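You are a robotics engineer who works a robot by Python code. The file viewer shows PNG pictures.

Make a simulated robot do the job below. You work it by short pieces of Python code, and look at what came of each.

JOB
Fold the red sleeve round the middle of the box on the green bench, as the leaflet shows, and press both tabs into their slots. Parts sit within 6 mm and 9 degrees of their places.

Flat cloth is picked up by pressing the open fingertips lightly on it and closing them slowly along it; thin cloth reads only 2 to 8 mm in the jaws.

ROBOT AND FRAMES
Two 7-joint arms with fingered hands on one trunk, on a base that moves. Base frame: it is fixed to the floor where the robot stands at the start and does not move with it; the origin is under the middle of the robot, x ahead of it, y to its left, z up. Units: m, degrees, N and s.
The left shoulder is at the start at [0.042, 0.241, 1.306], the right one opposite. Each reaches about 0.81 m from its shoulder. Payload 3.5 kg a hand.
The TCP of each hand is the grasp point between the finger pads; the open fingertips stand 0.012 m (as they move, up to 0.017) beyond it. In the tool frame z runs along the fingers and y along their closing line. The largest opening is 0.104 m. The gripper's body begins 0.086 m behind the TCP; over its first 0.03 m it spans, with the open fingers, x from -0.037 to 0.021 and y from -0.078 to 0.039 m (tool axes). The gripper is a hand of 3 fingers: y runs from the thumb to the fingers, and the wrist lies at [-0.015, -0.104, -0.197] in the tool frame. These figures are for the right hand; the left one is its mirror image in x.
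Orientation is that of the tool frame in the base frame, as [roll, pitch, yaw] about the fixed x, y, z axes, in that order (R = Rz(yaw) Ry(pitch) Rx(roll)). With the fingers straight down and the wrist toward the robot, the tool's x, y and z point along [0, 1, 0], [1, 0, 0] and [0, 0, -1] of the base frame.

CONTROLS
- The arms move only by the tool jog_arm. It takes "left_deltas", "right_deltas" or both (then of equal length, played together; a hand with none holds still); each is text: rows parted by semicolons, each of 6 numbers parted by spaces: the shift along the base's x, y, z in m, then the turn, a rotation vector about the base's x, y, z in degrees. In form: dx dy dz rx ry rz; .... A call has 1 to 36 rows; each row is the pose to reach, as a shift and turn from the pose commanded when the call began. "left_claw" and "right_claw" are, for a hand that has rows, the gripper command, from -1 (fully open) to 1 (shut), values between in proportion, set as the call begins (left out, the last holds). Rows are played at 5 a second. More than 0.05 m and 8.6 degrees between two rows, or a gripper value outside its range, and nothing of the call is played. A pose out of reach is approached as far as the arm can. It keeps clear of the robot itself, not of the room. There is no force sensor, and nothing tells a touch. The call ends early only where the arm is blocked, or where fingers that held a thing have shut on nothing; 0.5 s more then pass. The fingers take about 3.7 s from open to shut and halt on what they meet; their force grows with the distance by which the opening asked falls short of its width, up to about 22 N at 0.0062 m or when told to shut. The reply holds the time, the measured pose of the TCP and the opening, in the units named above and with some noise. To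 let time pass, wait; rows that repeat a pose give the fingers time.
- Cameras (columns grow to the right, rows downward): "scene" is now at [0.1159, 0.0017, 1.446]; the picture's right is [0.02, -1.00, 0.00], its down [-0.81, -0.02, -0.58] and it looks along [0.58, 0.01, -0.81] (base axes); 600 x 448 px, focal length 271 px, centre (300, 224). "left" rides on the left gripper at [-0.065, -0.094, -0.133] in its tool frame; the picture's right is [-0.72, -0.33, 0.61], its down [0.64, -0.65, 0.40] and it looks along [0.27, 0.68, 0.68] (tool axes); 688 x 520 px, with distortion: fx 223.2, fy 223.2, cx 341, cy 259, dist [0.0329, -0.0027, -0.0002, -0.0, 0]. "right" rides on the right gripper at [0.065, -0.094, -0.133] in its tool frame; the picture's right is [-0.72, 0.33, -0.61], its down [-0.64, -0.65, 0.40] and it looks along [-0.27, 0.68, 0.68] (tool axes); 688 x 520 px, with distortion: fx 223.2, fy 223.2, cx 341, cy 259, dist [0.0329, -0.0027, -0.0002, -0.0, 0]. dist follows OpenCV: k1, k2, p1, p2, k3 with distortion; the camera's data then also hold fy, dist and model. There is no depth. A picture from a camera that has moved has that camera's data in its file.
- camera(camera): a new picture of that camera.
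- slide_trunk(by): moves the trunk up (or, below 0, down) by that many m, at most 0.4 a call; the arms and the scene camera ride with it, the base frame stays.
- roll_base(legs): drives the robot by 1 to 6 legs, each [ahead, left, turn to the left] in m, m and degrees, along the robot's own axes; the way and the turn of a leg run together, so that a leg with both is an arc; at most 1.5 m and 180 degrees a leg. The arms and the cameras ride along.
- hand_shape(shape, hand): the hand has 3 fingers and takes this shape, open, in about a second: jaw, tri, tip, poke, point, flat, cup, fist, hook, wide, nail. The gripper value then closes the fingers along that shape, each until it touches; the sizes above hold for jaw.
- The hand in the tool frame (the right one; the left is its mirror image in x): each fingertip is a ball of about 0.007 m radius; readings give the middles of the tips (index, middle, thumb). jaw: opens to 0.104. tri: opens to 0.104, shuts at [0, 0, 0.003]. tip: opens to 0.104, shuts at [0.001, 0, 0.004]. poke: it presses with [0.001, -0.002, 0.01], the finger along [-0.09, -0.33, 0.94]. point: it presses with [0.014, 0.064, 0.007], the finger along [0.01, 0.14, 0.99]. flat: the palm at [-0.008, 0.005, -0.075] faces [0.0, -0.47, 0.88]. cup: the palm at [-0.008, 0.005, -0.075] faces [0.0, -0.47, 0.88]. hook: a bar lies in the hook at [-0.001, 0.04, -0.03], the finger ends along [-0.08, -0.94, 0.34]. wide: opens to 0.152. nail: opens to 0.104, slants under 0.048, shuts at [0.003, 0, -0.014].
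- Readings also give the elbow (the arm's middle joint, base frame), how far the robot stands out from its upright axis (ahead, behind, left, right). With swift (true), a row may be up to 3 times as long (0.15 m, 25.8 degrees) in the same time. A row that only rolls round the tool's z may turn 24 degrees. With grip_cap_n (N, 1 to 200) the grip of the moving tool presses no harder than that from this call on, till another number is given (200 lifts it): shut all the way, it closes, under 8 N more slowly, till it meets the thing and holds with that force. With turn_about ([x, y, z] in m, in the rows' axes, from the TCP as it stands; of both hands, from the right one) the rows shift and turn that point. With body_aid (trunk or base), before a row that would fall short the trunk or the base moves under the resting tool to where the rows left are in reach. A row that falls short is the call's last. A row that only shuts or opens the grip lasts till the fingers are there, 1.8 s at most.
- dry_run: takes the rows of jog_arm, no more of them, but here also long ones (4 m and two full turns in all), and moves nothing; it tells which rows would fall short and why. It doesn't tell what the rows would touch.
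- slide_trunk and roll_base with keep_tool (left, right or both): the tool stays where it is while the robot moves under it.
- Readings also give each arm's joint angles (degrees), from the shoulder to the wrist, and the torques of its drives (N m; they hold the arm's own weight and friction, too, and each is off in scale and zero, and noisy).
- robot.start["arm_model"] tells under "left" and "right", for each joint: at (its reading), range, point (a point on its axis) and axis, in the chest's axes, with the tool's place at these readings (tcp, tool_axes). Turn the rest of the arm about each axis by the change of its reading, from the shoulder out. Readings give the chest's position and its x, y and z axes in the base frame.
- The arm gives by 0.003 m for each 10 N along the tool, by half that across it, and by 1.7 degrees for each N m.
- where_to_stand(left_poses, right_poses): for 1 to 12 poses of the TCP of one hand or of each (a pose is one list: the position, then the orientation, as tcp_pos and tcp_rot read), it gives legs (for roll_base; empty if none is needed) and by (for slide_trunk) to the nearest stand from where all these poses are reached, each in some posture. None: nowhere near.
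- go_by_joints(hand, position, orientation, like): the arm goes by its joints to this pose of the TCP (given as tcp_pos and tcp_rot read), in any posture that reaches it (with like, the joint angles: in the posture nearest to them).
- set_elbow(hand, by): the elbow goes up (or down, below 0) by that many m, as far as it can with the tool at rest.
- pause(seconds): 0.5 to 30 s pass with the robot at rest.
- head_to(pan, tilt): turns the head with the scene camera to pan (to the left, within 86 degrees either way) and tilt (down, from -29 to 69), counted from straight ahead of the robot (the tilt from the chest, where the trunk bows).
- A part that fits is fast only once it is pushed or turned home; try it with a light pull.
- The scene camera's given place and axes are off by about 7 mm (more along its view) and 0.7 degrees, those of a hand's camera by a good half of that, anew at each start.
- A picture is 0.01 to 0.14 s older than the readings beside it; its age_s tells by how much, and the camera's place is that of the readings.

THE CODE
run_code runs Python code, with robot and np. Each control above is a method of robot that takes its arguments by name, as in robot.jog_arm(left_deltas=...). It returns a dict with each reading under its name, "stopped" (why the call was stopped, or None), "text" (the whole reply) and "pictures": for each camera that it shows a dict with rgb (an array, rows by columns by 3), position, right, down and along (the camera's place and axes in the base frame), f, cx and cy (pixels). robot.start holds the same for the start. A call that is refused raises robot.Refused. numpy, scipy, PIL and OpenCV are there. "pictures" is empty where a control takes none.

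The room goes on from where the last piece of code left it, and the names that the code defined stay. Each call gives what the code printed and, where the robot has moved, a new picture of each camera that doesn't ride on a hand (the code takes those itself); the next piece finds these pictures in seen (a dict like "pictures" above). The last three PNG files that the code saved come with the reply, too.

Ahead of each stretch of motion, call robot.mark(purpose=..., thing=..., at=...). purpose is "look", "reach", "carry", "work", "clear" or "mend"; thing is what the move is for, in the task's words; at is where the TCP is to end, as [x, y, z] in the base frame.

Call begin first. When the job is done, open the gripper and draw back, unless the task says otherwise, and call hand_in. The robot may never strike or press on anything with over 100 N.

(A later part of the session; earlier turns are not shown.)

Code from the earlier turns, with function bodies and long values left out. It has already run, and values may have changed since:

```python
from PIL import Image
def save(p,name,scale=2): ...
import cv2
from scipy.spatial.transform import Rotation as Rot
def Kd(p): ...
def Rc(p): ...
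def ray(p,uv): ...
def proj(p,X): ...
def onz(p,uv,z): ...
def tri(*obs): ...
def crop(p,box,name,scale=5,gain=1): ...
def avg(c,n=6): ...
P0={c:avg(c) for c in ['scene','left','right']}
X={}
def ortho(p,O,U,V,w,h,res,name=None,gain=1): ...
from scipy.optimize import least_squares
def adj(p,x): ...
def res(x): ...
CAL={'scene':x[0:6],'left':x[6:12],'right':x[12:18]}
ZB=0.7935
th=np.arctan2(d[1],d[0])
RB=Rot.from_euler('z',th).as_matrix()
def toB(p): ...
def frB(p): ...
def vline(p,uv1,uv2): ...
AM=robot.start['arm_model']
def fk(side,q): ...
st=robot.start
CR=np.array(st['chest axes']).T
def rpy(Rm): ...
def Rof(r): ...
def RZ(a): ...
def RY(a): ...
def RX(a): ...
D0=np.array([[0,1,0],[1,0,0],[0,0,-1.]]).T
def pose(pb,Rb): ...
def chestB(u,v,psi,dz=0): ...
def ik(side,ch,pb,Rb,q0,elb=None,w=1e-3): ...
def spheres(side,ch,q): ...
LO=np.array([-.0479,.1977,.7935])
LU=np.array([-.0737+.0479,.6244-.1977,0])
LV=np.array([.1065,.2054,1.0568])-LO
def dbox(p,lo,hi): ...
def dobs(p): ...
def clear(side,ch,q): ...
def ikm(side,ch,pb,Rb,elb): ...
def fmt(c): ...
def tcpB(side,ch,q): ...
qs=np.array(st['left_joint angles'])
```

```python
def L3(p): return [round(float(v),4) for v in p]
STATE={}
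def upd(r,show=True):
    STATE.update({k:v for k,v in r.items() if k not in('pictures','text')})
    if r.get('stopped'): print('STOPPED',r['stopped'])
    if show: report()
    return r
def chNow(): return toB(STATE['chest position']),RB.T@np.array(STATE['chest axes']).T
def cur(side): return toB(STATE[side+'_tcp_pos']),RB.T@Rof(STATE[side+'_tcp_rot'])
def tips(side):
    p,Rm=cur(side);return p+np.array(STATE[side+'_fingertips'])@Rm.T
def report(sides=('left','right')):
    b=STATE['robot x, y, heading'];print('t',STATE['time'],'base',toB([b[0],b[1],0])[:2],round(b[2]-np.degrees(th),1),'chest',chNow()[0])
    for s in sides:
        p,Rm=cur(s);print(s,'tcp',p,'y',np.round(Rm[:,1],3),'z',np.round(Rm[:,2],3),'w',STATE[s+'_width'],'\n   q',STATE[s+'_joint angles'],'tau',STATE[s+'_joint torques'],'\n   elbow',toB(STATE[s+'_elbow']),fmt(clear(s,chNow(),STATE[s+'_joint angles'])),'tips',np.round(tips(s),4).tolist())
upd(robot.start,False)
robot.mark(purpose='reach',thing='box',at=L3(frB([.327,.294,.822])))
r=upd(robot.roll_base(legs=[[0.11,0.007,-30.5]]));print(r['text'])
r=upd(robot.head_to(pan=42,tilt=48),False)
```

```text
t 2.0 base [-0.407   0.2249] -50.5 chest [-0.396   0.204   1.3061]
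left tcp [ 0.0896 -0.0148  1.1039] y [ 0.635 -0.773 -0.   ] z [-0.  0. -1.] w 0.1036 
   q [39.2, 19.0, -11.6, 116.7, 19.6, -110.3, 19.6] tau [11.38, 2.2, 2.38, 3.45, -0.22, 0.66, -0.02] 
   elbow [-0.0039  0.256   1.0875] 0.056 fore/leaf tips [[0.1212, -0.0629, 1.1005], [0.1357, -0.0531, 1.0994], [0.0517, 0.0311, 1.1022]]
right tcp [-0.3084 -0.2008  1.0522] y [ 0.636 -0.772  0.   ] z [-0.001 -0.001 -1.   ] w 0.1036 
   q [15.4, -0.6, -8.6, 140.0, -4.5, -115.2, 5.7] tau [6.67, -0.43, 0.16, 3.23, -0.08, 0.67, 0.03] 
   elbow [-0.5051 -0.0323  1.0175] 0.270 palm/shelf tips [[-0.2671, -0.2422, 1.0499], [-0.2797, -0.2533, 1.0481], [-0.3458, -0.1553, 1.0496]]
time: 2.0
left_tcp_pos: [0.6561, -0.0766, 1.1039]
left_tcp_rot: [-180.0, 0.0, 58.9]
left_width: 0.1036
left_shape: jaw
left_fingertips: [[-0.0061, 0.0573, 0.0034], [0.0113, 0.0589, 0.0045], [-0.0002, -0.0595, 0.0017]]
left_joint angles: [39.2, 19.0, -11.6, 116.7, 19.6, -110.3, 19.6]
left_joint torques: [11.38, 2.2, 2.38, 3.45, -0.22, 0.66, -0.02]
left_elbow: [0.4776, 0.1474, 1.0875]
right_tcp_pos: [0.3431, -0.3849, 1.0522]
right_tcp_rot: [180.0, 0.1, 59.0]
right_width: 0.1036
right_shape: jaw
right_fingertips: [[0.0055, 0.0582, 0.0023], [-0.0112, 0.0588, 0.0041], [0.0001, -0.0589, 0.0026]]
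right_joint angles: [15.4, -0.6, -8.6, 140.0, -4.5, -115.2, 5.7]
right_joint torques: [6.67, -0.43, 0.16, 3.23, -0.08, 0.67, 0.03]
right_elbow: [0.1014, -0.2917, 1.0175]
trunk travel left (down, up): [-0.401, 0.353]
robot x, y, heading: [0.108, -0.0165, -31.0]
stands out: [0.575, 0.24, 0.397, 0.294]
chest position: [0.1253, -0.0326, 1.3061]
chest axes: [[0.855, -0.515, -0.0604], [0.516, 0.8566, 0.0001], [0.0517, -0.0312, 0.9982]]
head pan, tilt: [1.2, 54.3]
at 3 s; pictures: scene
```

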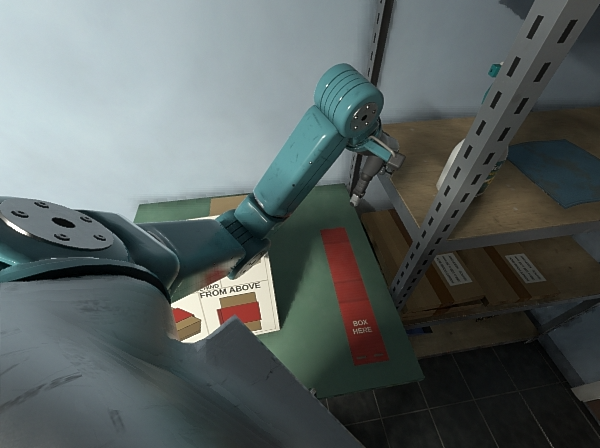

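```python
P1={c:avg(c) for c in ['scene','left','right']}
def cal(p,c): return adj(p,CAL[c])
def overlay(p,c,name,scale=2,gain=1.2,extra=[]):
    im=cv2.resize(np.clip(p['rgb']*float(gain),0,255).astype(np.uint8),None,fx=scale,fy=scale,interpolation=cv2.INTER_CUBIC).copy()
    for Y in list(X.values())+[frB(e) for e in extra]:
        uv=(proj(cal(p,c),Y)[0]+.5)*scale-.5
        if abs(uv).max()<5000: cv2.circle(im,tuple(np.round(uv).astype(int)),2,(255,255,0),-1)
    Image.fromarray(im).save(name)
for c in P1: overlay(P1[c],c,c+'.png')
```

```text
at 3 s; pictures: scene.png, left.png, right.png
```

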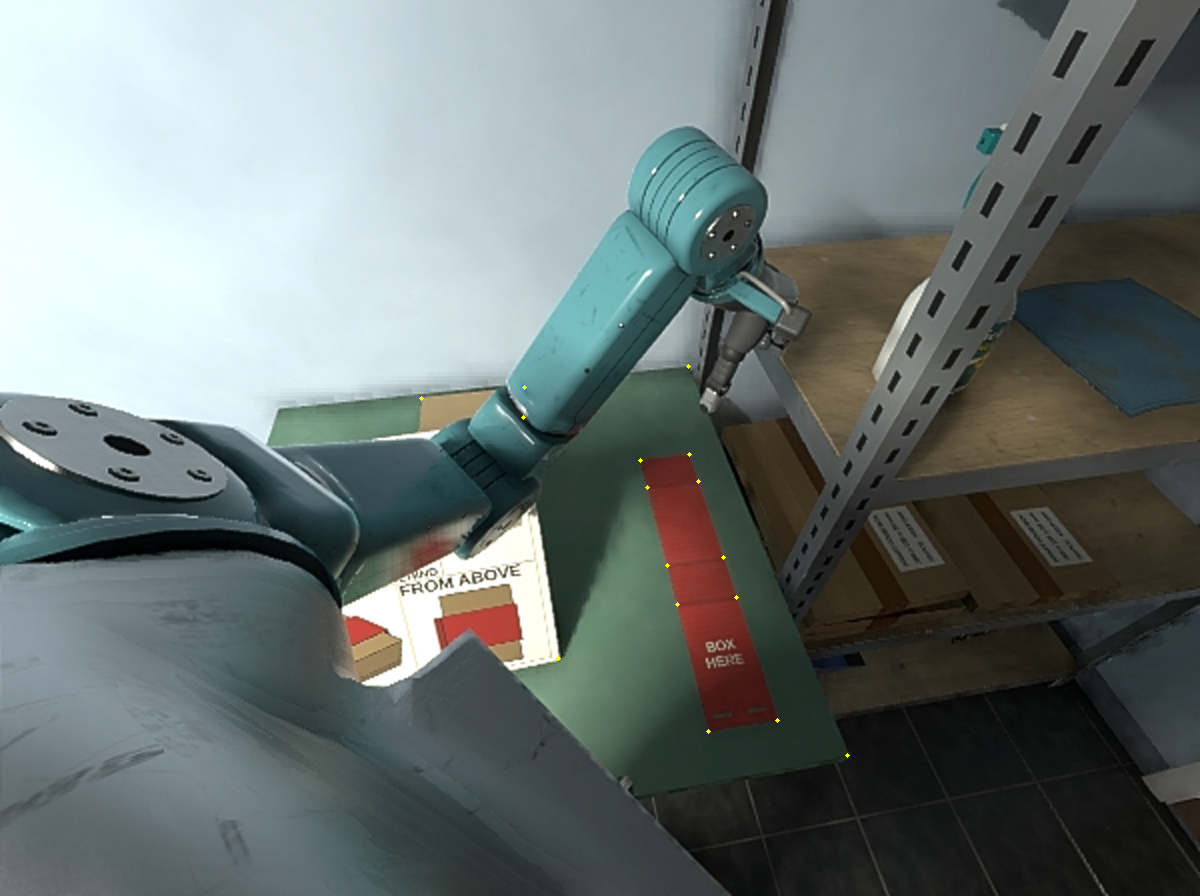

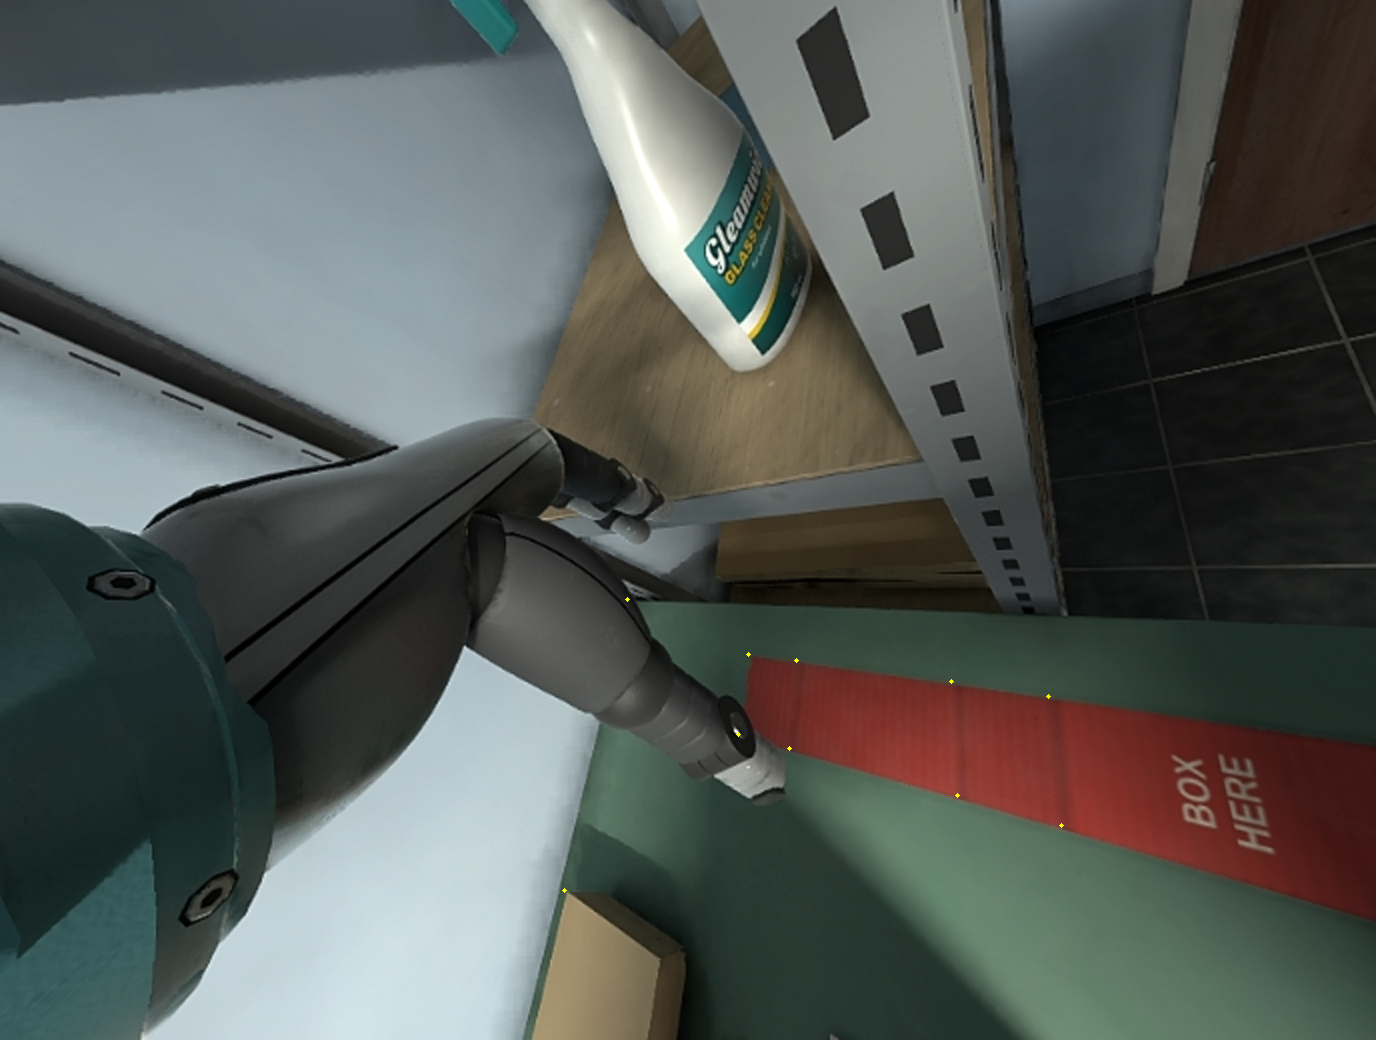

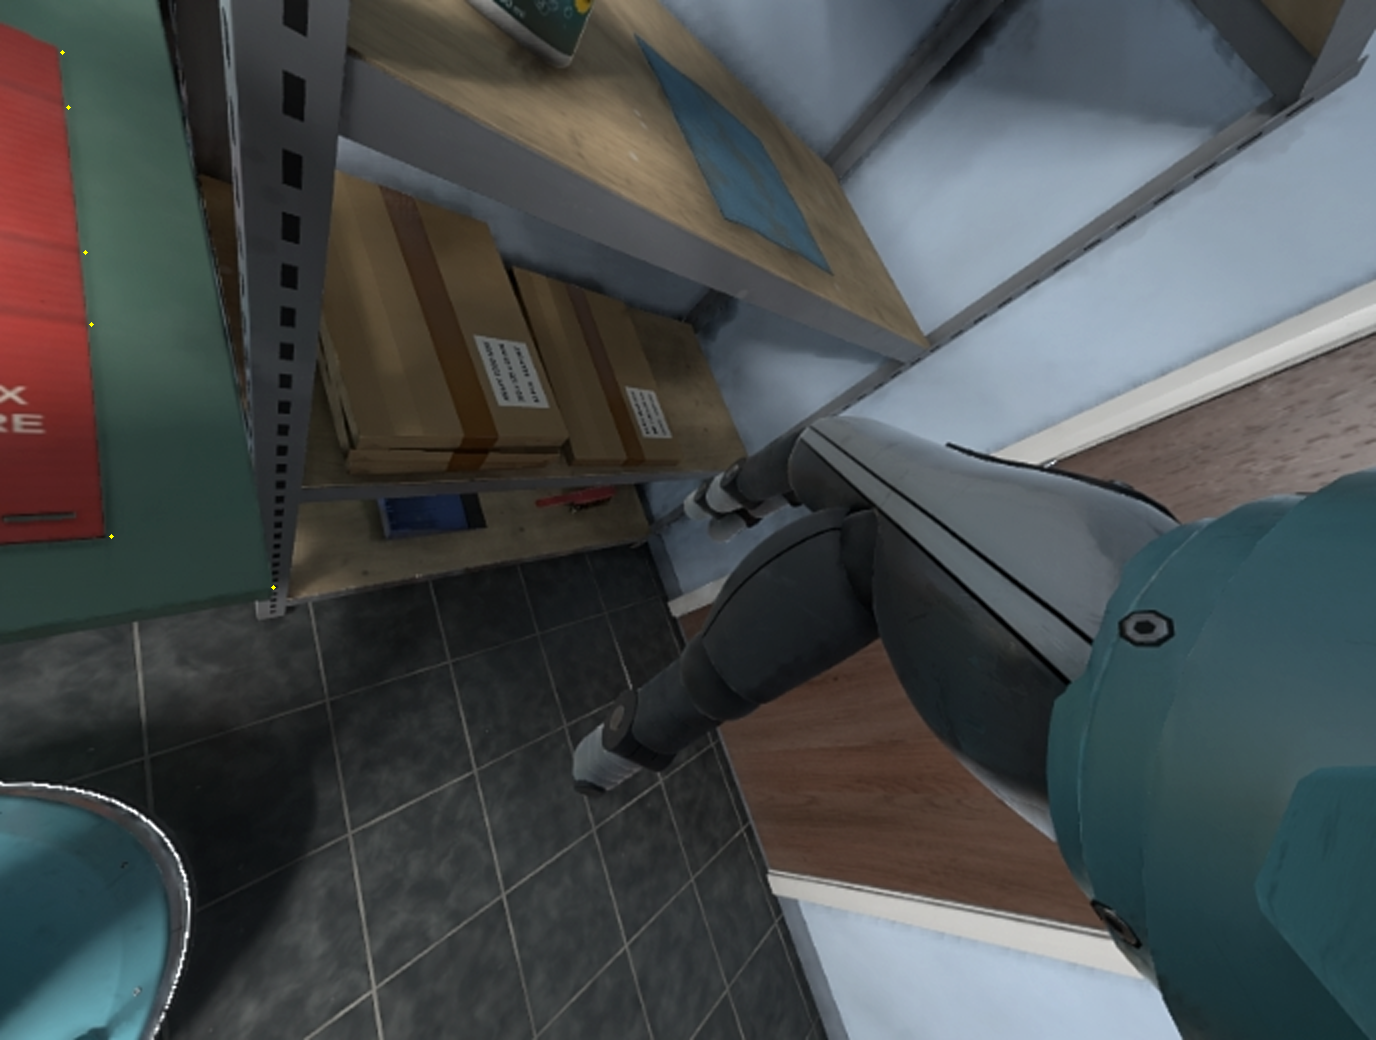

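```python
crop(P1['right'],(0,230,90,300),'a.png',12,2.2)
crop(P1['left'],(360,310,560,430),'b.png',7,1.8)
crop(P1['left'],(255,430,365,520),'c.png',8,1.8)
```

```text
at 3 s; pictures: a.png, b.png, c.png
```

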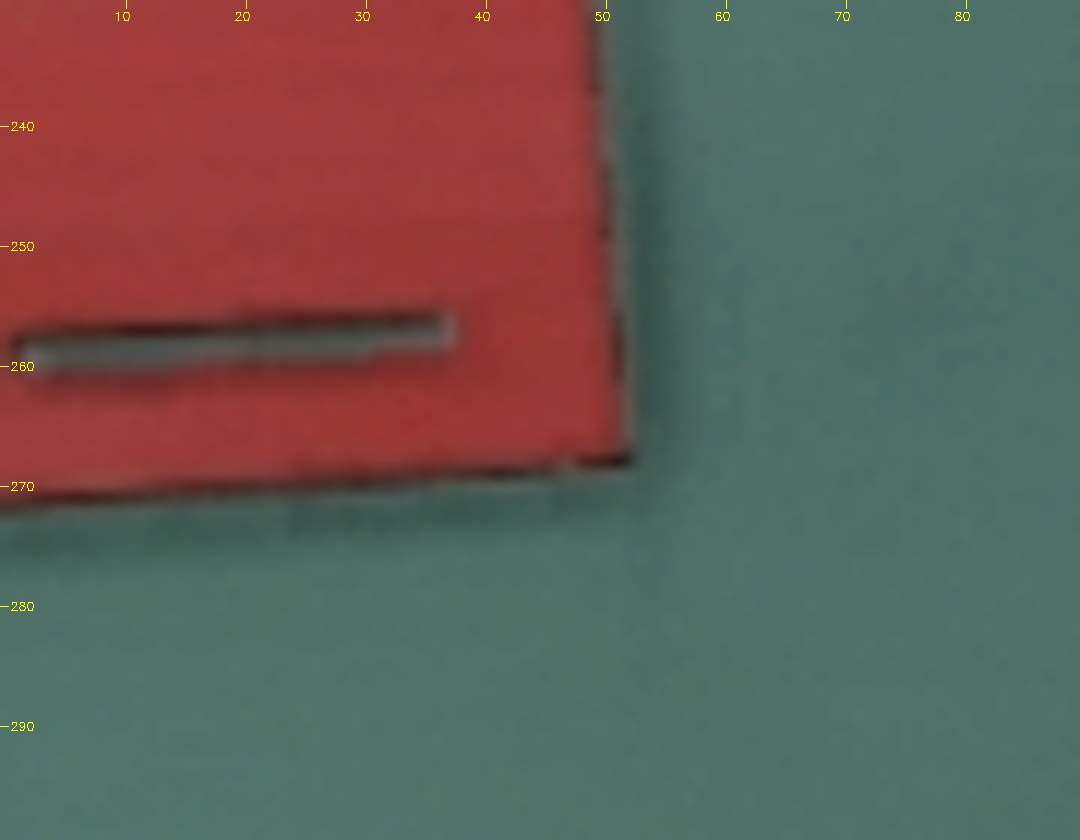

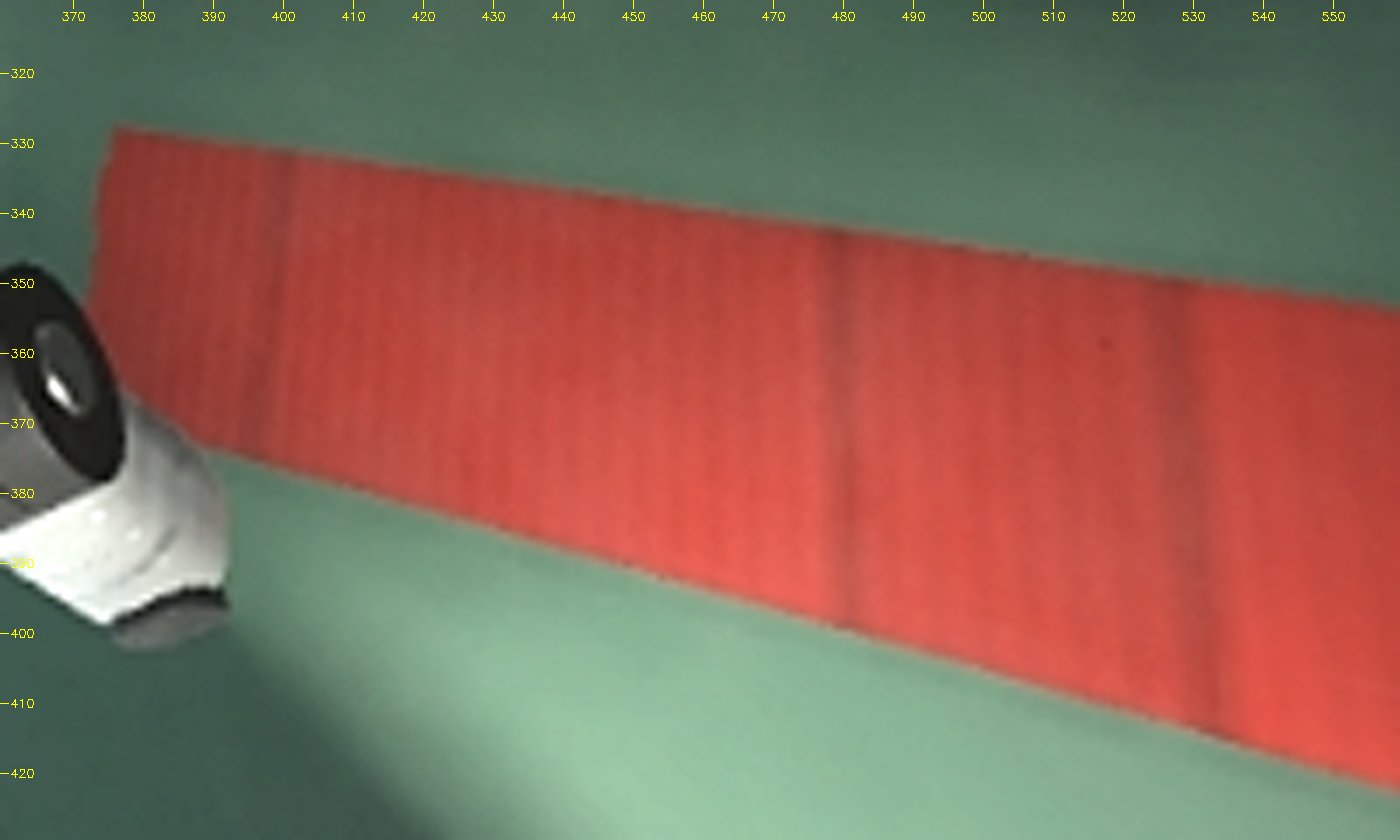

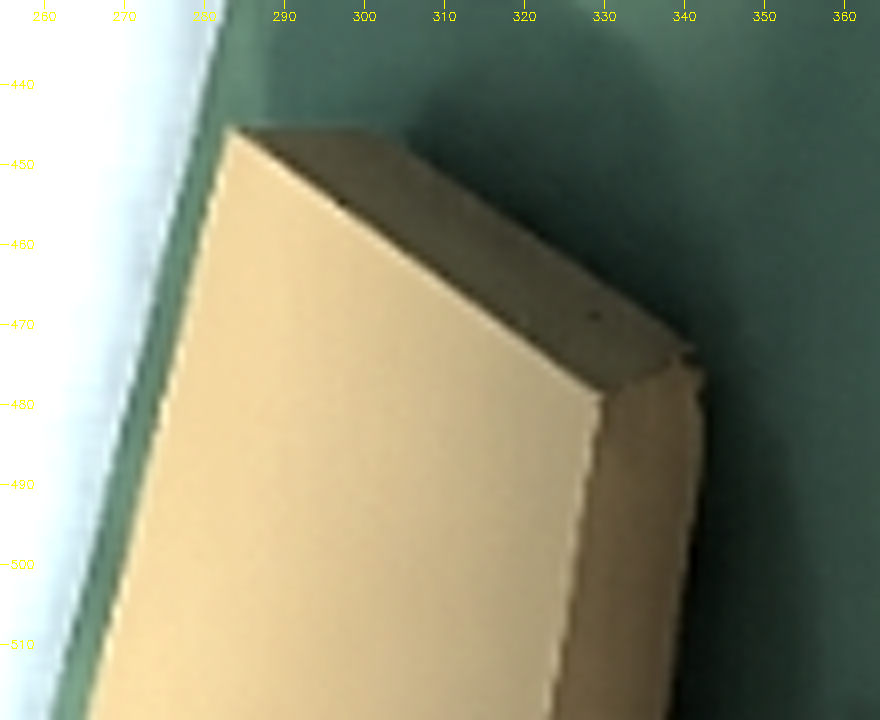

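```python
from scipy.ndimage import map_coordinates,gaussian_filter1d
def chan(p,kind):
    a=p['rgb'].astype(float)
    if kind=='red': return (a[...,0]-a[...,1])
    if kind=='G': return a[...,1]
    return a[...,0]
def edgepts(p,c,A,B,kind,n=10,rng=6,sign=None,thr=3,q=None):
    q=q or cal(p,c);ch=chan(p,'red' if kind=='red' else 'R');o=[]
    A=np.array(A,float);B=np.array(B,float)
    for t in np.linspace(.06,.94,n):
        a=proj(q,frB(A+(B-A)*t))[0];b=proj(q,frB(A+(B-A)*(t+.01)))[0]
        if not(rng+3<a[0]<ch.shape[1]-rng-3 and rng+3<a[1]<ch.shape[0]-rng-3):continue
        d=(b-a)/np.linalg.norm(b-a);nn=np.array([-d[1],d[0]]);s=np.arange(-rng,rng+.01,.1)
        pr=np.mean([map_coordinates(ch,[(a+k*d)[1]+s*nn[1],(a+k*d)[0]+s*nn[0]],order=1) for k in(-2,-1,0,1,2)],0)
        if kind=='dark':
            g=gaussian_filter1d(pr,15,order=2,mode='nearest')*100;i=g.argmax();ok=g[i]>.8 and chan(p,'red')[int(a[1]),int(a[0])]>25
        else:
            g=np.abs(gaussian_filter1d(pr,8,order=1,mode='nearest'))*10;i=g.argmax();ok=g[i]>thr
            if kind=='red': ok=ok and pr.max()>25 and pr.min()<-8
        if ok and 5<i<len(s)-5:o.append(a+s[i]*nn)
    return o
VIEWS=[(P0[c],c,0) for c in P0]+[(P1[c],c,1) for c in P1]
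# sleeve params: du,dv,dth,ztop,halfw,near,c2,c3
SP=np.array([0,0,0,.7955,.04,-.1513,.0587,.194]);TH=.0025
def slines(sp):
    du,dv,dt,z,h,ne,c2,c3=sp;T=lambda u,v:np.array([du,dv,z])+RZ(dt)@[u,v,0]
    return {'L':(T(ne,h),T(.245,h),'red',(0,1)),'R':(T(ne,-h),T(.245,-h),'red',(0,-1)),'N':(T(ne,h),T(ne,-h),'red',(-1,0)),
      'c1':(T(0,h*.9),T(0,-h*.9),'dark',None),'c2':(T(c2,h*.9),T(c2,-h*.9),'dark',None),'c3':(T(c3,h*.9),T(c3,-h*.9),'dark',None)}
PT={'bFR':[(0,(238,145.5)),(1,(355.5,222)),(2,(214.7,52)),(4,(283,445.3))],
    'bNR':[(2,(192,73.8)),(4,(329.8,479))],
    'benchFR':[(0,(314.5,129.5)),(1,(409,139.3)),(2,(319.5,143))],
    'leafBR':[(0,(277,261.5)),(1,(584.5,324.5)),(2,(99,202.5))]}
ODO={0:np.zeros(3),1:np.zeros(3)}
def odo(q,o):
    q=dict(q);Rz=RZ(o[2]);c0=np.array([.1,0,0])
    q['position']=c0+Rz@(q['position']-c0)+[o[0],o[1],0]
    for k in('right','down','along'):q[k]=Rz@q[k]
    return q
def bundle(verbose=True,osig=(.002,.002,.15)):
    global SP
    ns=len(ODO);cs=['scene','left','right'];obs=[]
    for vi,(p,c,s) in enumerate(VIEWS):
        for k,(A,B,kind,nrm) in slines(SP).items():
            if k in p.get('skip',[]):continue
            e=edgepts(p,c,A,B,kind,n=24 if k in'LR' else 6,q=odo(cal(p,c),ODO[s]))
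            if e:obs.append((vi,k,np.array([Rc(p)@ray(p,uv) for uv in e])))
    pk=list(PT)
    def res(x,det=False):
        cams=[odo(adj(p,x[6*cs.index(c):6*cs.index(c)+6]),x[26+3*s:29+3*s]) for p,c,s in VIEWS]
        r=[x[0:3]/[.004,.004,.007],x[3:6]/np.radians(.45),x[6:9]/.003,x[9:12]/np.radians(.3),x[12:15]/.003,x[15:18]/np.radians(.3),x[26:26+3*ns]/np.tile(osig,ns)]
        ln=slines(x[18:26])
        for vi,k,rc in obs:
            A,B,kind,nrm=ln[k];q=cams[vi]
            if nrm is not None and (toB(q['position'])-A)[:2]@nrm>0: A=A-[0,0,TH*.5];B=B-[0,0,TH*.5]
            n=np.cross(frB(A)-q['position'],frB(B)-q['position']);n/=np.linalg.norm(n)
            e=(rc@Rc(q))@n*q['f'];r.append(e/.6)
            if det:print(vi,k,len(e),round(e.mean(),2),round(e.std(),2),end=' | ')
        for i,k in enumerate(pk):
            for vi,uv in PT[k]: r.append((proj(cams[vi],x[26+3*ns+3*i:29+3*ns+3*i])[0]-uv)/.6)
        return np.concatenate(r)
    x0=np.concatenate([CAL[c] for c in cs]+[SP]+[ODO[s] for s in range(ns)]+[tri(*[(cal(VIEWS[vi][0],VIEWS[vi][1]),uv) for vi,uv in PT[k]])[0] for k in pk])
    sol=least_squares(res,x0,loss='soft_l1',x_scale='jac');x=sol.x;sd=np.sqrt(np.diag(np.linalg.inv(sol.jac.T@sol.jac)))
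    for i,c in enumerate(cs):CAL[c]=x[6*i:6*i+6]
    SP=x[18:26]
    for s in range(ns):ODO[s]=x[26+3*s:29+3*s]
    if verbose:
        res(x,True);print('\ncost',sol.cost)
        for c in cs:print(c,CAL[c][:3],np.degrees(CAL[c][3:]))
        print('SP',SP,sd[18:26],ODO)
        for i,k in enumerate(pk):print(k,toB(x[26+3*ns+3*i:29+3*ns+3*i]))
bundle(False);bundle()
```

```text
0 L 24 0.02 0.05 | 0 R 24 -0.01 0.07 | 0 N 6 0.02 0.03 | 0 c1 6 -0.12 0.08 | 0 c2 6 0.17 0.07 | 0 c3 6 0.08 0.09 | 1 L 19 0.06 0.1 | 1 R 17 -0.07 0.08 | 1 c1 6 -0.21 0.14 | 1 c2 6 -0.36 0.11 | 1 c3 6 -0.0 0.12 | 2 L 24 -0.01 0.08 | 2 R 24 0.02 0.05 | 2 N 6 0.12 0.05 | 2 c1 6 0.08 0.05 | 2 c2 6 0.12 0.07 | 2 c3 6 0.08 0.07 | 3 L 24 0.02 0.06 | 3 R 24 -0.01 0.07 | 3 N 6 -0.02 0.04 | 3 c1 6 -0.01 0.06 | 3 c2 6 0.21 0.07 | 3 c3 6 -0.35 0.19 | 4 L 20 -0.07 0.05 | 4 R 23 -0.01 0.07 | 4 c1 6 0.22 0.11 | 4 c2 6 0.01 0.09 | 4 c3 6 0.13 0.23 | 5 R 24 0.03 0.06 | 5 N 2 -0.47 0.01 | 5 c1 2 -0.19 0.03 | 5 c2 2 -0.32 0.03 | 5 c3 1 -0.23 0.0 | 
cost 16.127465980086765
scene [-0.0046 -0.0001  0.003 ] [-0.1565 -0.344   0.0641]
left [-0.0006 -0.0016  0.0021] [0.0235 0.0434 0.4566]
right [-0.0017 -0.0006 -0.0049] [ 0.3068  0.6558 -0.1527]
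SP [-0.0004  0.002  -0.1783  0.7969  0.0403 -0.1504  0.0571  0.1932] [0.004  0.0032 0.2491 0.0054 0.0004 0.0014 0.0007 0.0019] {0: array([-0.0005,  0.0006, -0.0294]), 1: array([ 0.0005, -0.0006,  0.0294])}
bFR [0.3926 0.2133 0.8492]
bNR [0.2683 0.2135 0.8461]
benchFR [ 0.4678 -0.0951  0.7936]
leafBR [-0.0476  0.1992  0.7966]
at 3 s; pictures: none, as the robot has not moved
```

```python
from scipy.spatial.transform import Slerp
from scipy.interpolate import PchipInterpolator
CMD={}
def sync(*sides):
    for s in sides or ('left','right'): CMD[s]=cur(s)
def path(side,wps,v=.03,w=6,nmin=2,ease=True):
    ps=[CMD[side][0]]+[np.array(a[0],float) for a in wps];Rs=[CMD[side][1]]
    for a in wps: Rs.append(a[1] if a[1] is not None else Rs[-1])
    Rs=Rot.from_matrix(Rs)
    s=np.concatenate([[0],np.cumsum([max(np.linalg.norm(ps[i+1]-ps[i])/v,np.degrees((Rs[i+1]*Rs[i].inv()).magnitude())/w,1e-3) for i in range(len(wps))])])
    n=max(nmin,int(np.ceil(s[-1]))+(2 if ease and s[-1]>2 else 0))
    sp=np.ones(n)
    if ease and n>4: sp[[0,-1]]=.35;sp[[1,-2]]=.75
    t=np.minimum(np.cumsum(sp)/sp.sum()*s[-1],s[-1])
    return list(zip(PchipInterpolator(s,np.array(ps))(t),Slerp(s,Rs)(t).as_matrix()))
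def rows(side,pl):
    p0,R0=CMD[side]
    return '; '.join(' '.join(f'{v:.5f}' for v in list(RB@(p-p0))+list(RB@Rot.from_matrix(Rm@R0.T).as_rotvec(degrees=True))) for p,Rm in pl)
def sim(side,pl,every=2):
    q=np.array(STATE[side+'_joint angles']);ch=chNow()
    for i,(p,Rm) in enumerate(pl):
        q,e=ik(side,ch,p,Rm,q)
        if i%every==0 or i==len(pl)-1:print(' ',i,np.round(p,3),np.round(q),round(e,4),np.round(tcpB(side,ch,q)[1],3),fmt(clear(side,ch,q)))
    print(robot.dry_run(**{side+'_deltas':rows(side,pl)})['text'])
def jog(left=None,right=None,show=True,**kw):
    a=dict(kw)
    for s,pl in(('left',left),('right',right)):
        if pl is not None:a[s+'_deltas']=rows(s,pl)
    r=upd(robot.jog_arm(**a),False);ss=[]
    for s,pl in(('left',left),('right',right)):
        if pl is not None:
            CMD[s]=(np.array(pl[-1][0]),pl[-1][1]);ss.append(s)
    ex=[k for k in r if k not in robot.start]
    if ex or r['stopped']:print({k:r[k] for k in ex},r['text'][:400])
    if show:report(ss)
    return r
r=upd(robot.set_elbow(hand='left',by=0.15),False);print(r['text'][:200]);report(['left'])
r=upd(robot.hand_shape(shape='wide',hand='left'),False);print(STATE['left_fingertips'],STATE['left_width'])
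sync()
Rg=RY(5)@D0
pl=path('left',[([.25,.17,1.08],RZ(-15)@RY(3)@D0),([.33,.296,.99],Rg)],v=.035)
sim('left',pl)
```

```text
time: 5.2
left_tcp_pos: [0.6566, -0.077, 1.1028]
left_tcp_rot: [-179.9, 0.0, 59.0]
left_width: 0.1036
left_shape: jaw
left_fingertips: [[-0.0061, 0.0573, 0.0034], [0.0113, 0.0589, 0.0045], [-0.0002, -
t 5.2 base [-0.4068  0.2248] -50.5 chest [-0.3977  0.2041  1.3064]
left tcp [ 0.0899 -0.0153  1.1028] y [ 0.636 -0.772 -0.002] z [-0.001  0.001 -1.   ] w 0.1036 
   q [70.4, 53.9, -62.6, 116.7, 50.3, -83.1, 56.9] tau [11.5, 2.94, 6.19, 1.34, -0.39, 0.39, -0.03] 
   elbow [0.0977 0.3386 1.2402] 0.058 palm/shelf tips [[0.1217, -0.0634, 1.0993], [0.1361, -0.0536, 1.0982], [0.0519, 0.0305, 1.1012]]
[[-0.0061, 0.0819, -0.0144], [0.0109, 0.0819, -0.0119], [0.0, -0.0828, -0.0144]] 0.1509
  0 [ 0.098 -0.007  1.103] [ 70.  55. -62. 117.  51. -83.  57.] 0.0 [0.097 0.349 1.241] 0.066 palm/shelf
  2 [0.139 0.036 1.101] [ 68.  63. -60. 117.  52. -82.  59.] 0.0 [0.095 0.388 1.25 ] 0.111 palm/shelf
  4 [0.182 0.084 1.096] [ 66.  71. -59. 115.  53. -80.  61.] 0.0 [0.088 0.426 1.261] 0.141 palm/leaf
  6 [0.221 0.132 1.088] [ 64.  77. -59. 112.  54. -78.  64.] 0.0 [0.079 0.456 1.272] 0.132 palm/leaf
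  8 [0.256 0.179 1.078] [ 62.  82. -59. 108.  55. -75.  65.] 0.0 [0.07  0.478 1.282] 0.138 palm/leaf
  10 [0.288 0.225 1.053] [ 58.  86. -61. 102.  56. -67.  65.] 0.0 [0.062 0.495 1.289] 0.125 palm/wall
  12 [0.316 0.271 1.014] [ 54.  87. -65.  94.  57. -59.  66.] 0.0 [0.058 0.501 1.289] 0.096 palm/wall
  14 [0.33  0.296 0.99 ] [ 52.  87. -67.  88.  58. -55.  66.] 0.0 [0.058 0.501 1.285] 0.081 palm/wall
every row is in reach
left fingertips at the last pose, as now bent (base frame): [[0.859, 0.319, 0.998], [0.853, 0.335, 0.996], [0.702, 0.27, 1.012]]
at 6 s; pictures: scene
```

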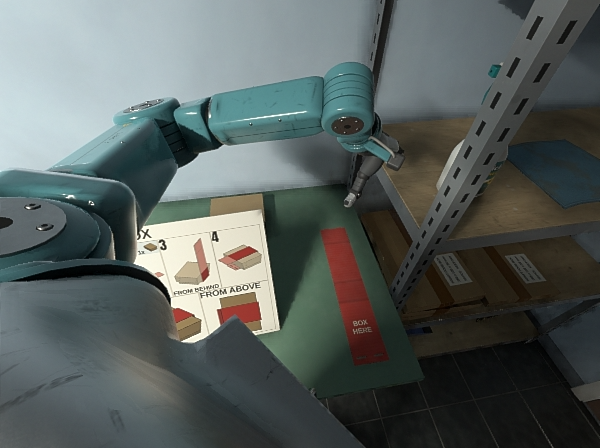

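```python
r=jog(left=pl)
P2={c:avg(c) for c in ['scene','left']}
bx=[[.2683,.2134,.848],[.3926,.2134,.848],[.2683,.378,.848],[.3926,.378,.848]]
for c in P2: overlay(P2[c],c,c+'.png',extra=bx)
```

```text
{"left joints allow a turn about the tool's z of": [30.0, -100.0]} time: 9.6
left_tcp_pos: [0.7787, 0.2969, 0.9897]
left_tcp_rot: [-174.9, 0.2, 109.2]
left_width: 0.1518
left_shape: wide
left_fingertips: [[-0.0071, 0.0831, -0.0134], [0.0108, 0.0837, -0.0127], [-0.0005, -0.0832, -0.0152]]
left_joint angles: [49.2, 86.9, -64.5, 88.2, 57.7, -54.0, 66.0]
left_joint torques: [6.78, 9.81, 5.7, 0.21, -0.49, 0.3, 0.01]
left_elbow: [0.4534, 0.3976, 1.2868]
right_tcp_pos: 
t 9.6 base [-0.4068  0.2248] -50.5 chest [-0.3975  0.2039  1.3059]
left tcp [0.3299 0.2964 0.9897] y [ 0.996 -0.006 -0.089] z [-0.089 -0.003 -0.996] w 0.1518 
   q [49.2, 86.9, -64.5, 88.2, 57.7, -54.0, 66.0] tau [6.78, 9.81, 5.7, 0.21, -0.49, 0.3, 0.01] 
   elbow [0.0569 0.4999 1.2868] 0.082 palm/wall tips [[0.4138, 0.2888, 0.9957], [0.4144, 0.3067, 0.9949], [0.2484, 0.2964, 1.0122]]
at 10 s; pictures: scene, scene.png, left.png
```

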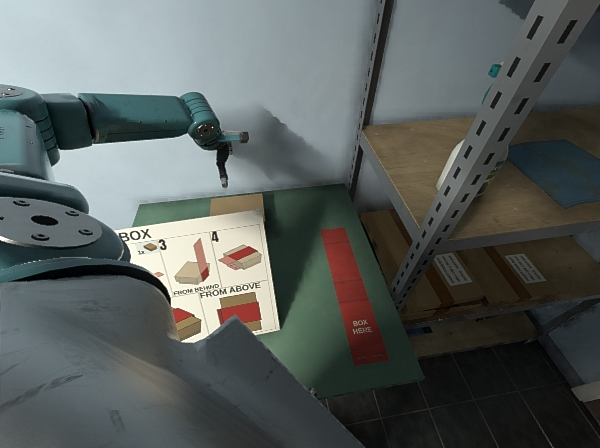

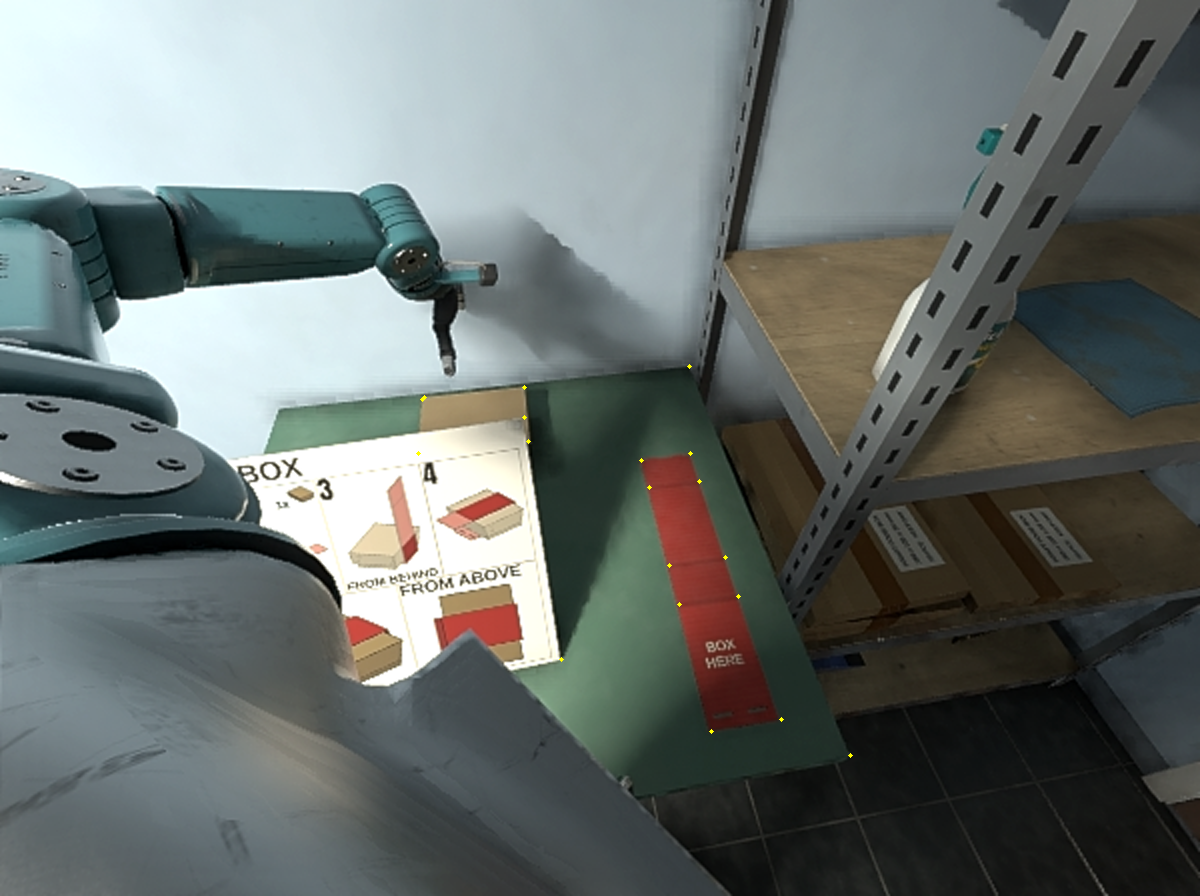

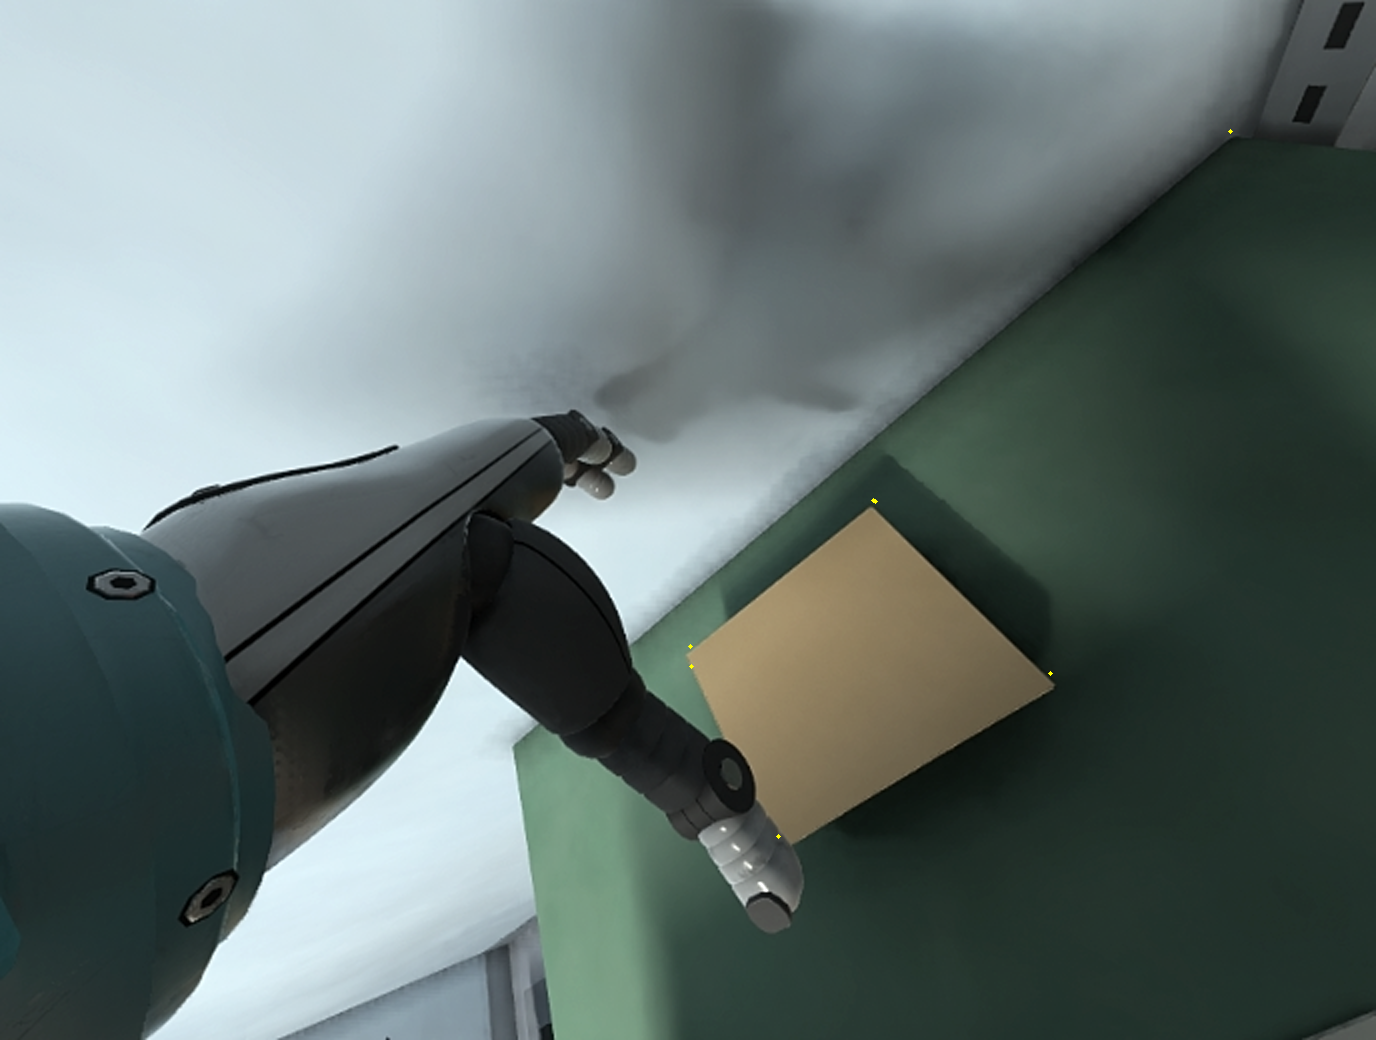

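```python
def lineplane(p,a,b,kind='R',rng=4,n=14,t0=.08,t1=.92):
    ch=chan(p,kind);a=np.array(a,float);b=np.array(b,float);d=(b-a)/np.linalg.norm(b-a);nn=np.array([-d[1],d[0]]);s=np.arange(-rng,rng+.01,.1);o=[]
    for t in np.linspace(t0,t1,n):
        c=a+(b-a)*t
        pr=np.mean([map_coordinates(ch,[(c+k*d)[1]+s*nn[1],(c+k*d)[0]+s*nn[0]],order=1) for k in(-1,0,1)],0)
        o.append(c+nn*s[np.abs(gaussian_filter1d(pr,8,order=1,mode='nearest')).argmax()])
    return np.linalg.svd(np.array([ray(p,uv) for uv in o]))[2][-1]
def quad(p,cs,**kw):
    N=[lineplane(p,cs[i],cs[(i+1)%4],**kw.get(f'e{i}',{})) for i in range(4)];o=[]
    for i in range(4):
        v=np.cross(N[i-1],N[i]);v*=np.sign(v@p['along']);o.append(proj(p,p['position']+v)[0])
    return o
qd=quad(P2['left'],[(435.5,252.5),(527,343),(388,427),(343,328)],e1=dict(t1=.85),e2=dict(t0=.62));print(qd)
VIEWS+=[(dict(P2['left'],skip=list(slines(SP))),'left',1),(P2['scene'],'scene',1)]
PT['bFR'].append((6,qd[0]));PT['bNR'].append((6,qd[1]));PT['bFL']=[(6,qd[3]),(1,(320.5,274)),(0,(188,156)),(7,(210.5,198.7))]
PT['benchFR'].append((6,(617,68)))
bundle()
La2=odo(cal(P2['left'],'left'),ODO[1])
for z in(.845,.85):print([toB(onz(La2,uv,z))[:2] for uv in qd])
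im=cv2.resize(P2['left']['rgb'],None,fx=5,fy=5,interpolation=cv2.INTER_CUBIC).copy()
for t in tips('left'):
    for q,col in((P2['left'],(255,0,0)),(cal(P2['left'],'left'),(255,255,0))):
        Y=frB(t);v=(Y-q['position']);v/=np.linalg.norm(v);a=np.cross(v,[0,0,1]);a/=np.linalg.norm(a);b=np.cross(v,a)
        c=np.array([Y+.007*(a*np.cos(t)+b*np.sin(t)) for t in np.linspace(0,6.283,40)])
        cv2.polylines(im,[((proj(q,c)+.5)*5).astype(np.int32)],True,col,1)
Image.fromarray(im[190*5:480*5,260*5:430*5]).save('a.png')
```

```text
[array([435.1582, 252.4156]), array([528.0053, 342.9027]), array([388.1487, 426.6956]), array([342.4453, 327.0262])]
0 L 24 -0.02 0.05 | 0 R 24 -0.02 0.06 | 0 N 6 0.1 0.05 | 0 c1 6 -0.1 0.09 | 0 c2 6 0.17 0.07 | 0 c3 6 0.05 0.07 | 1 L 19 0.07 0.06 | 1 R 17 -0.08 0.06 | 1 c1 6 -0.23 0.14 | 1 c2 6 -0.42 0.11 | 1 c3 6 -0.03 0.11 | 2 L 24 0.0 0.08 | 2 R 24 0.01 0.06 | 2 N 6 0.1 0.05 | 2 c1 6 0.11 0.06 | 2 c2 6 0.13 0.06 | 2 c3 6 0.1 0.09 | 3 L 24 0.02 0.03 | 3 R 24 0.01 0.07 | 3 N 6 -0.02 0.05 | 3 c1 6 -0.07 0.08 | 3 c2 6 0.13 0.06 | 3 c3 6 -0.46 0.19 | 4 L 20 -0.07 0.05 | 4 R 23 -0.01 0.07 | 4 c1 6 0.3 0.13 | 4 c2 6 0.02 0.09 | 4 c3 6 0.14 0.25 | 5 R 24 0.03 0.04 | 5 N 2 -0.48 0.03 | 5 c1 2 -0.25 0.05 | 5 c2 2 -0.38 0.03 | 5 c3 1 -0.34 0.0 | 7 L 24 0.02 0.03 | 7 R 24 0.01 0.07 | 7 N 6 -0.04 0.03 | 7 c1 6 -0.05 0.11 | 7 c2 6 0.1 0.07 | 7 c3 6 0.1 0.07 | 
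cost 19.617606312912894
scene [-0.0043 -0.0005  0.0029] [-0.2914 -0.4323  0.041 ]
left [ 0.001  -0.0005 -0.0013] [-0.1296  0.0617  0.3659]
right [-0.0024 -0.0006 -0.0074] [ 0.356   0.5409 -0.2245]
SP [-0.0046  0.005  -0.0481  0.8022  0.0398 -0.1488  0.0565  0.1909] [0.0025 0.0025 0.235  0.003  0.0002 0.0008 0.0005 0.001 ] {0: array([-0.0001,  0.0001, -0.0099]), 1: array([ 0.0001, -0.0001,  0.0099])}
bFR [0.3848 0.2155 0.8529]
bNR [0.2591 0.2141 0.8523]
benchFR [ 0.4577 -0.0891  0.7984]
leafBR [-0.0518  0.1999  0.8022]
bFL [0.3817 0.3798 0.8553]
[array([0.3886, 0.2153]), array([0.2593, 0.2137]), array([0.2575, 0.3842]), array([0.3869, 0.3856])]
[array([0.3862, 0.2155]), array([0.2591, 0.214 ]), array([0.2573, 0.3815]), array([0.3845, 0.383 ])]
at 10 s; pictures: a.png
```

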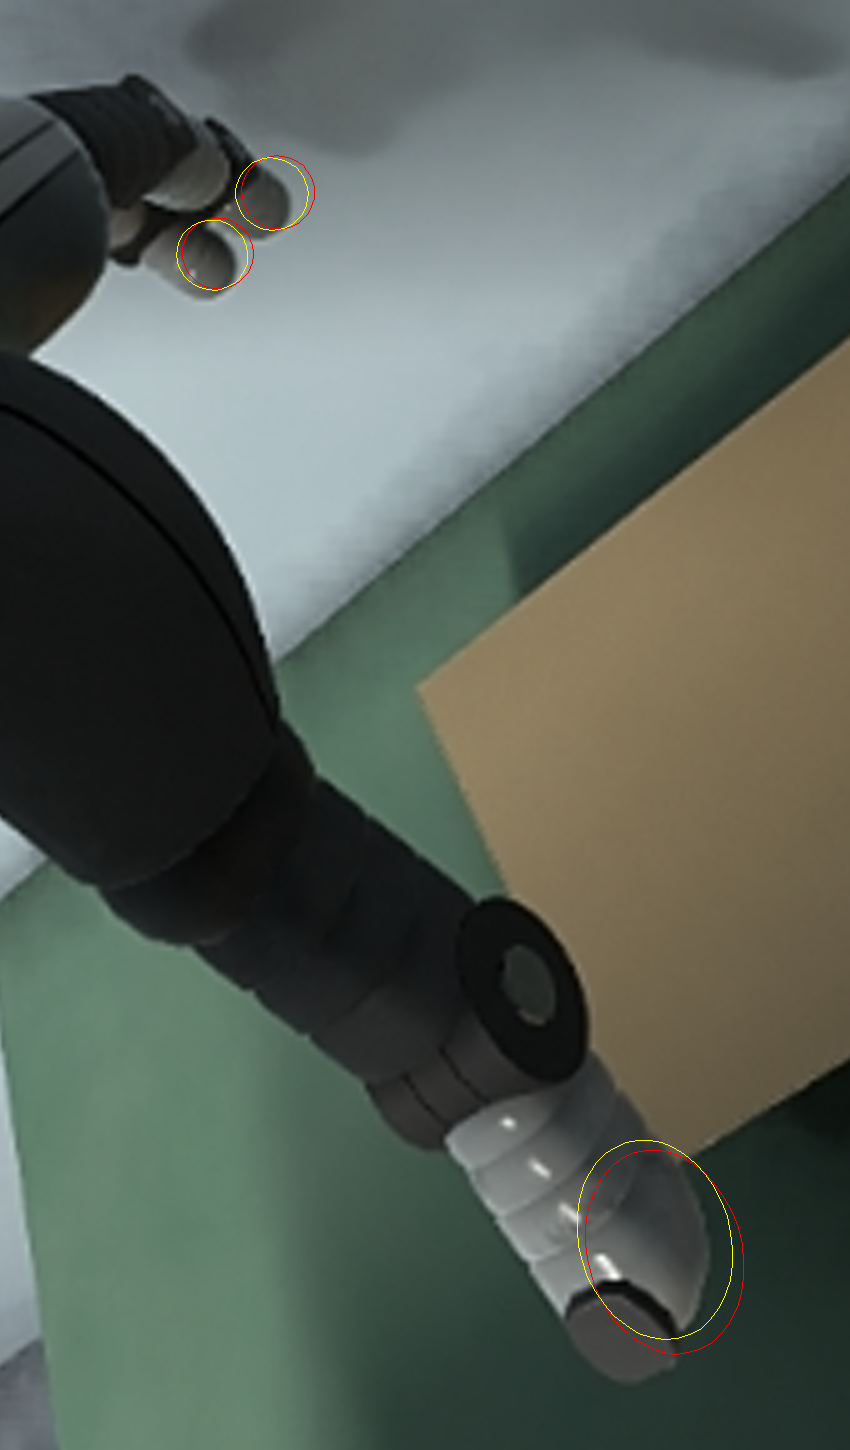

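```python
Rg=RZ(.65)@RY(5)@D0
pl=path('left',[([.3215,.2975,.9],Rg),([.3212,.2975,.823],Rg)],v=.03)
sim('left',pl,1)
q=np.array(STATE['left_joint angles'])
for p,Rm in pl:q,e=ik('left',chNow(),p,Rm,q)
if clear('left',chNow(),q)[0]>.035:
    r=jog(left=pl)
    P3={c:avg(c,3) for c in ['left']}
    save(P3['left'],'left.png')
```

```text
0 [0.329 0.296 0.981] [ 49.  86. -65.  88.  57. -54.  67.] 0.0 [0.058 0.5   1.281] 0.083 palm/wall
  1 [0.326 0.297 0.96 ] [ 47.  85. -66.  87.  55. -51.  70.] 0.0 [0.059 0.496 1.275] 0.085 palm/wall
  2 [0.323 0.297 0.934] [ 45.  83. -68.  85.  52. -48.  73.] 0.0 [0.061 0.491 1.265] 0.088 palm/wall
  3 [0.322 0.297 0.907] [ 43.  80. -69.  82.  50. -45.  75.] 0.0 [0.063 0.483 1.252] 0.090 palm/wall
  4 [0.321 0.298 0.88 ] [ 42.  77. -70.  78.  48. -43.  77.] 0.0 [0.065 0.474 1.238] 0.077 fore/leaf
  5 [0.321 0.298 0.853] [ 40.  74. -71.  74.  46. -40.  78.] 0.0 [0.065 0.464 1.222] 0.061 fore/leaf
  6 [0.321 0.298 0.832] [ 39.  71. -72.  69.  45. -37.  78.] 0.0 [0.065 0.455 1.209] 0.050 fore/leaf
  7 [0.321 0.298 0.823] [ 39.  70. -72.  67.  45. -36.  78.] 0.0 [0.064 0.45  1.202] 0.044 fore/leaf
every row is in reach
left fingertips at the last pose, as now bent (base frame): [[0.85, 0.319, 0.831], [0.844, 0.335, 0.83], [0.693, 0.267, 0.846]]
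{"left joints allow a turn about the tool's z of": [20.0, -70.0]} time: 11.7
left_tcp_pos: [0.7686, 0.2945, 0.8246]
left_tcp_rot: [-174.7, 0.3, 110.2]
left_width: 0.1518
left_shape: wide
left_fingertips: [[-0.0071, 0.0831, -0.0134], [0.0108, 0.0837, -0.0127], [-0.0005, -0.0832, -0.0152]]
left_joint angles: [40.7, 70.4, -75.5, 68.5, 45.1, -35.7, 79.8]
left_joint torques: [7.62, 10.3, 4.55, -0.19, -0.42, 0.1, 0.01]
left_elbow: [0.4787, 0.3553, 1.2073]
right_tcp_po
t 11.7 base [-0.4068  0.2248] -50.5 chest [-0.3963  0.2028  1.3066]
left tcp [0.3196 0.2975 0.8246] y [ 0.996  0.012 -0.092] z [-0.092 -0.006 -0.996] w 0.1518 
   q [40.7, 70.4, -75.5, 68.5, 45.1, -35.7, 79.8] tau [7.62, 10.3, 4.55, -0.19, -0.42, 0.1, 0.01] 
   elbow [0.0666 0.4516 1.2073] 0.048 fore/leaf tips [[0.4036, 0.2914, 0.8303], [0.4039, 0.3093, 0.8295], [0.2381, 0.2961, 0.8474]]
at 12 s; pictures: scene, left.png
```

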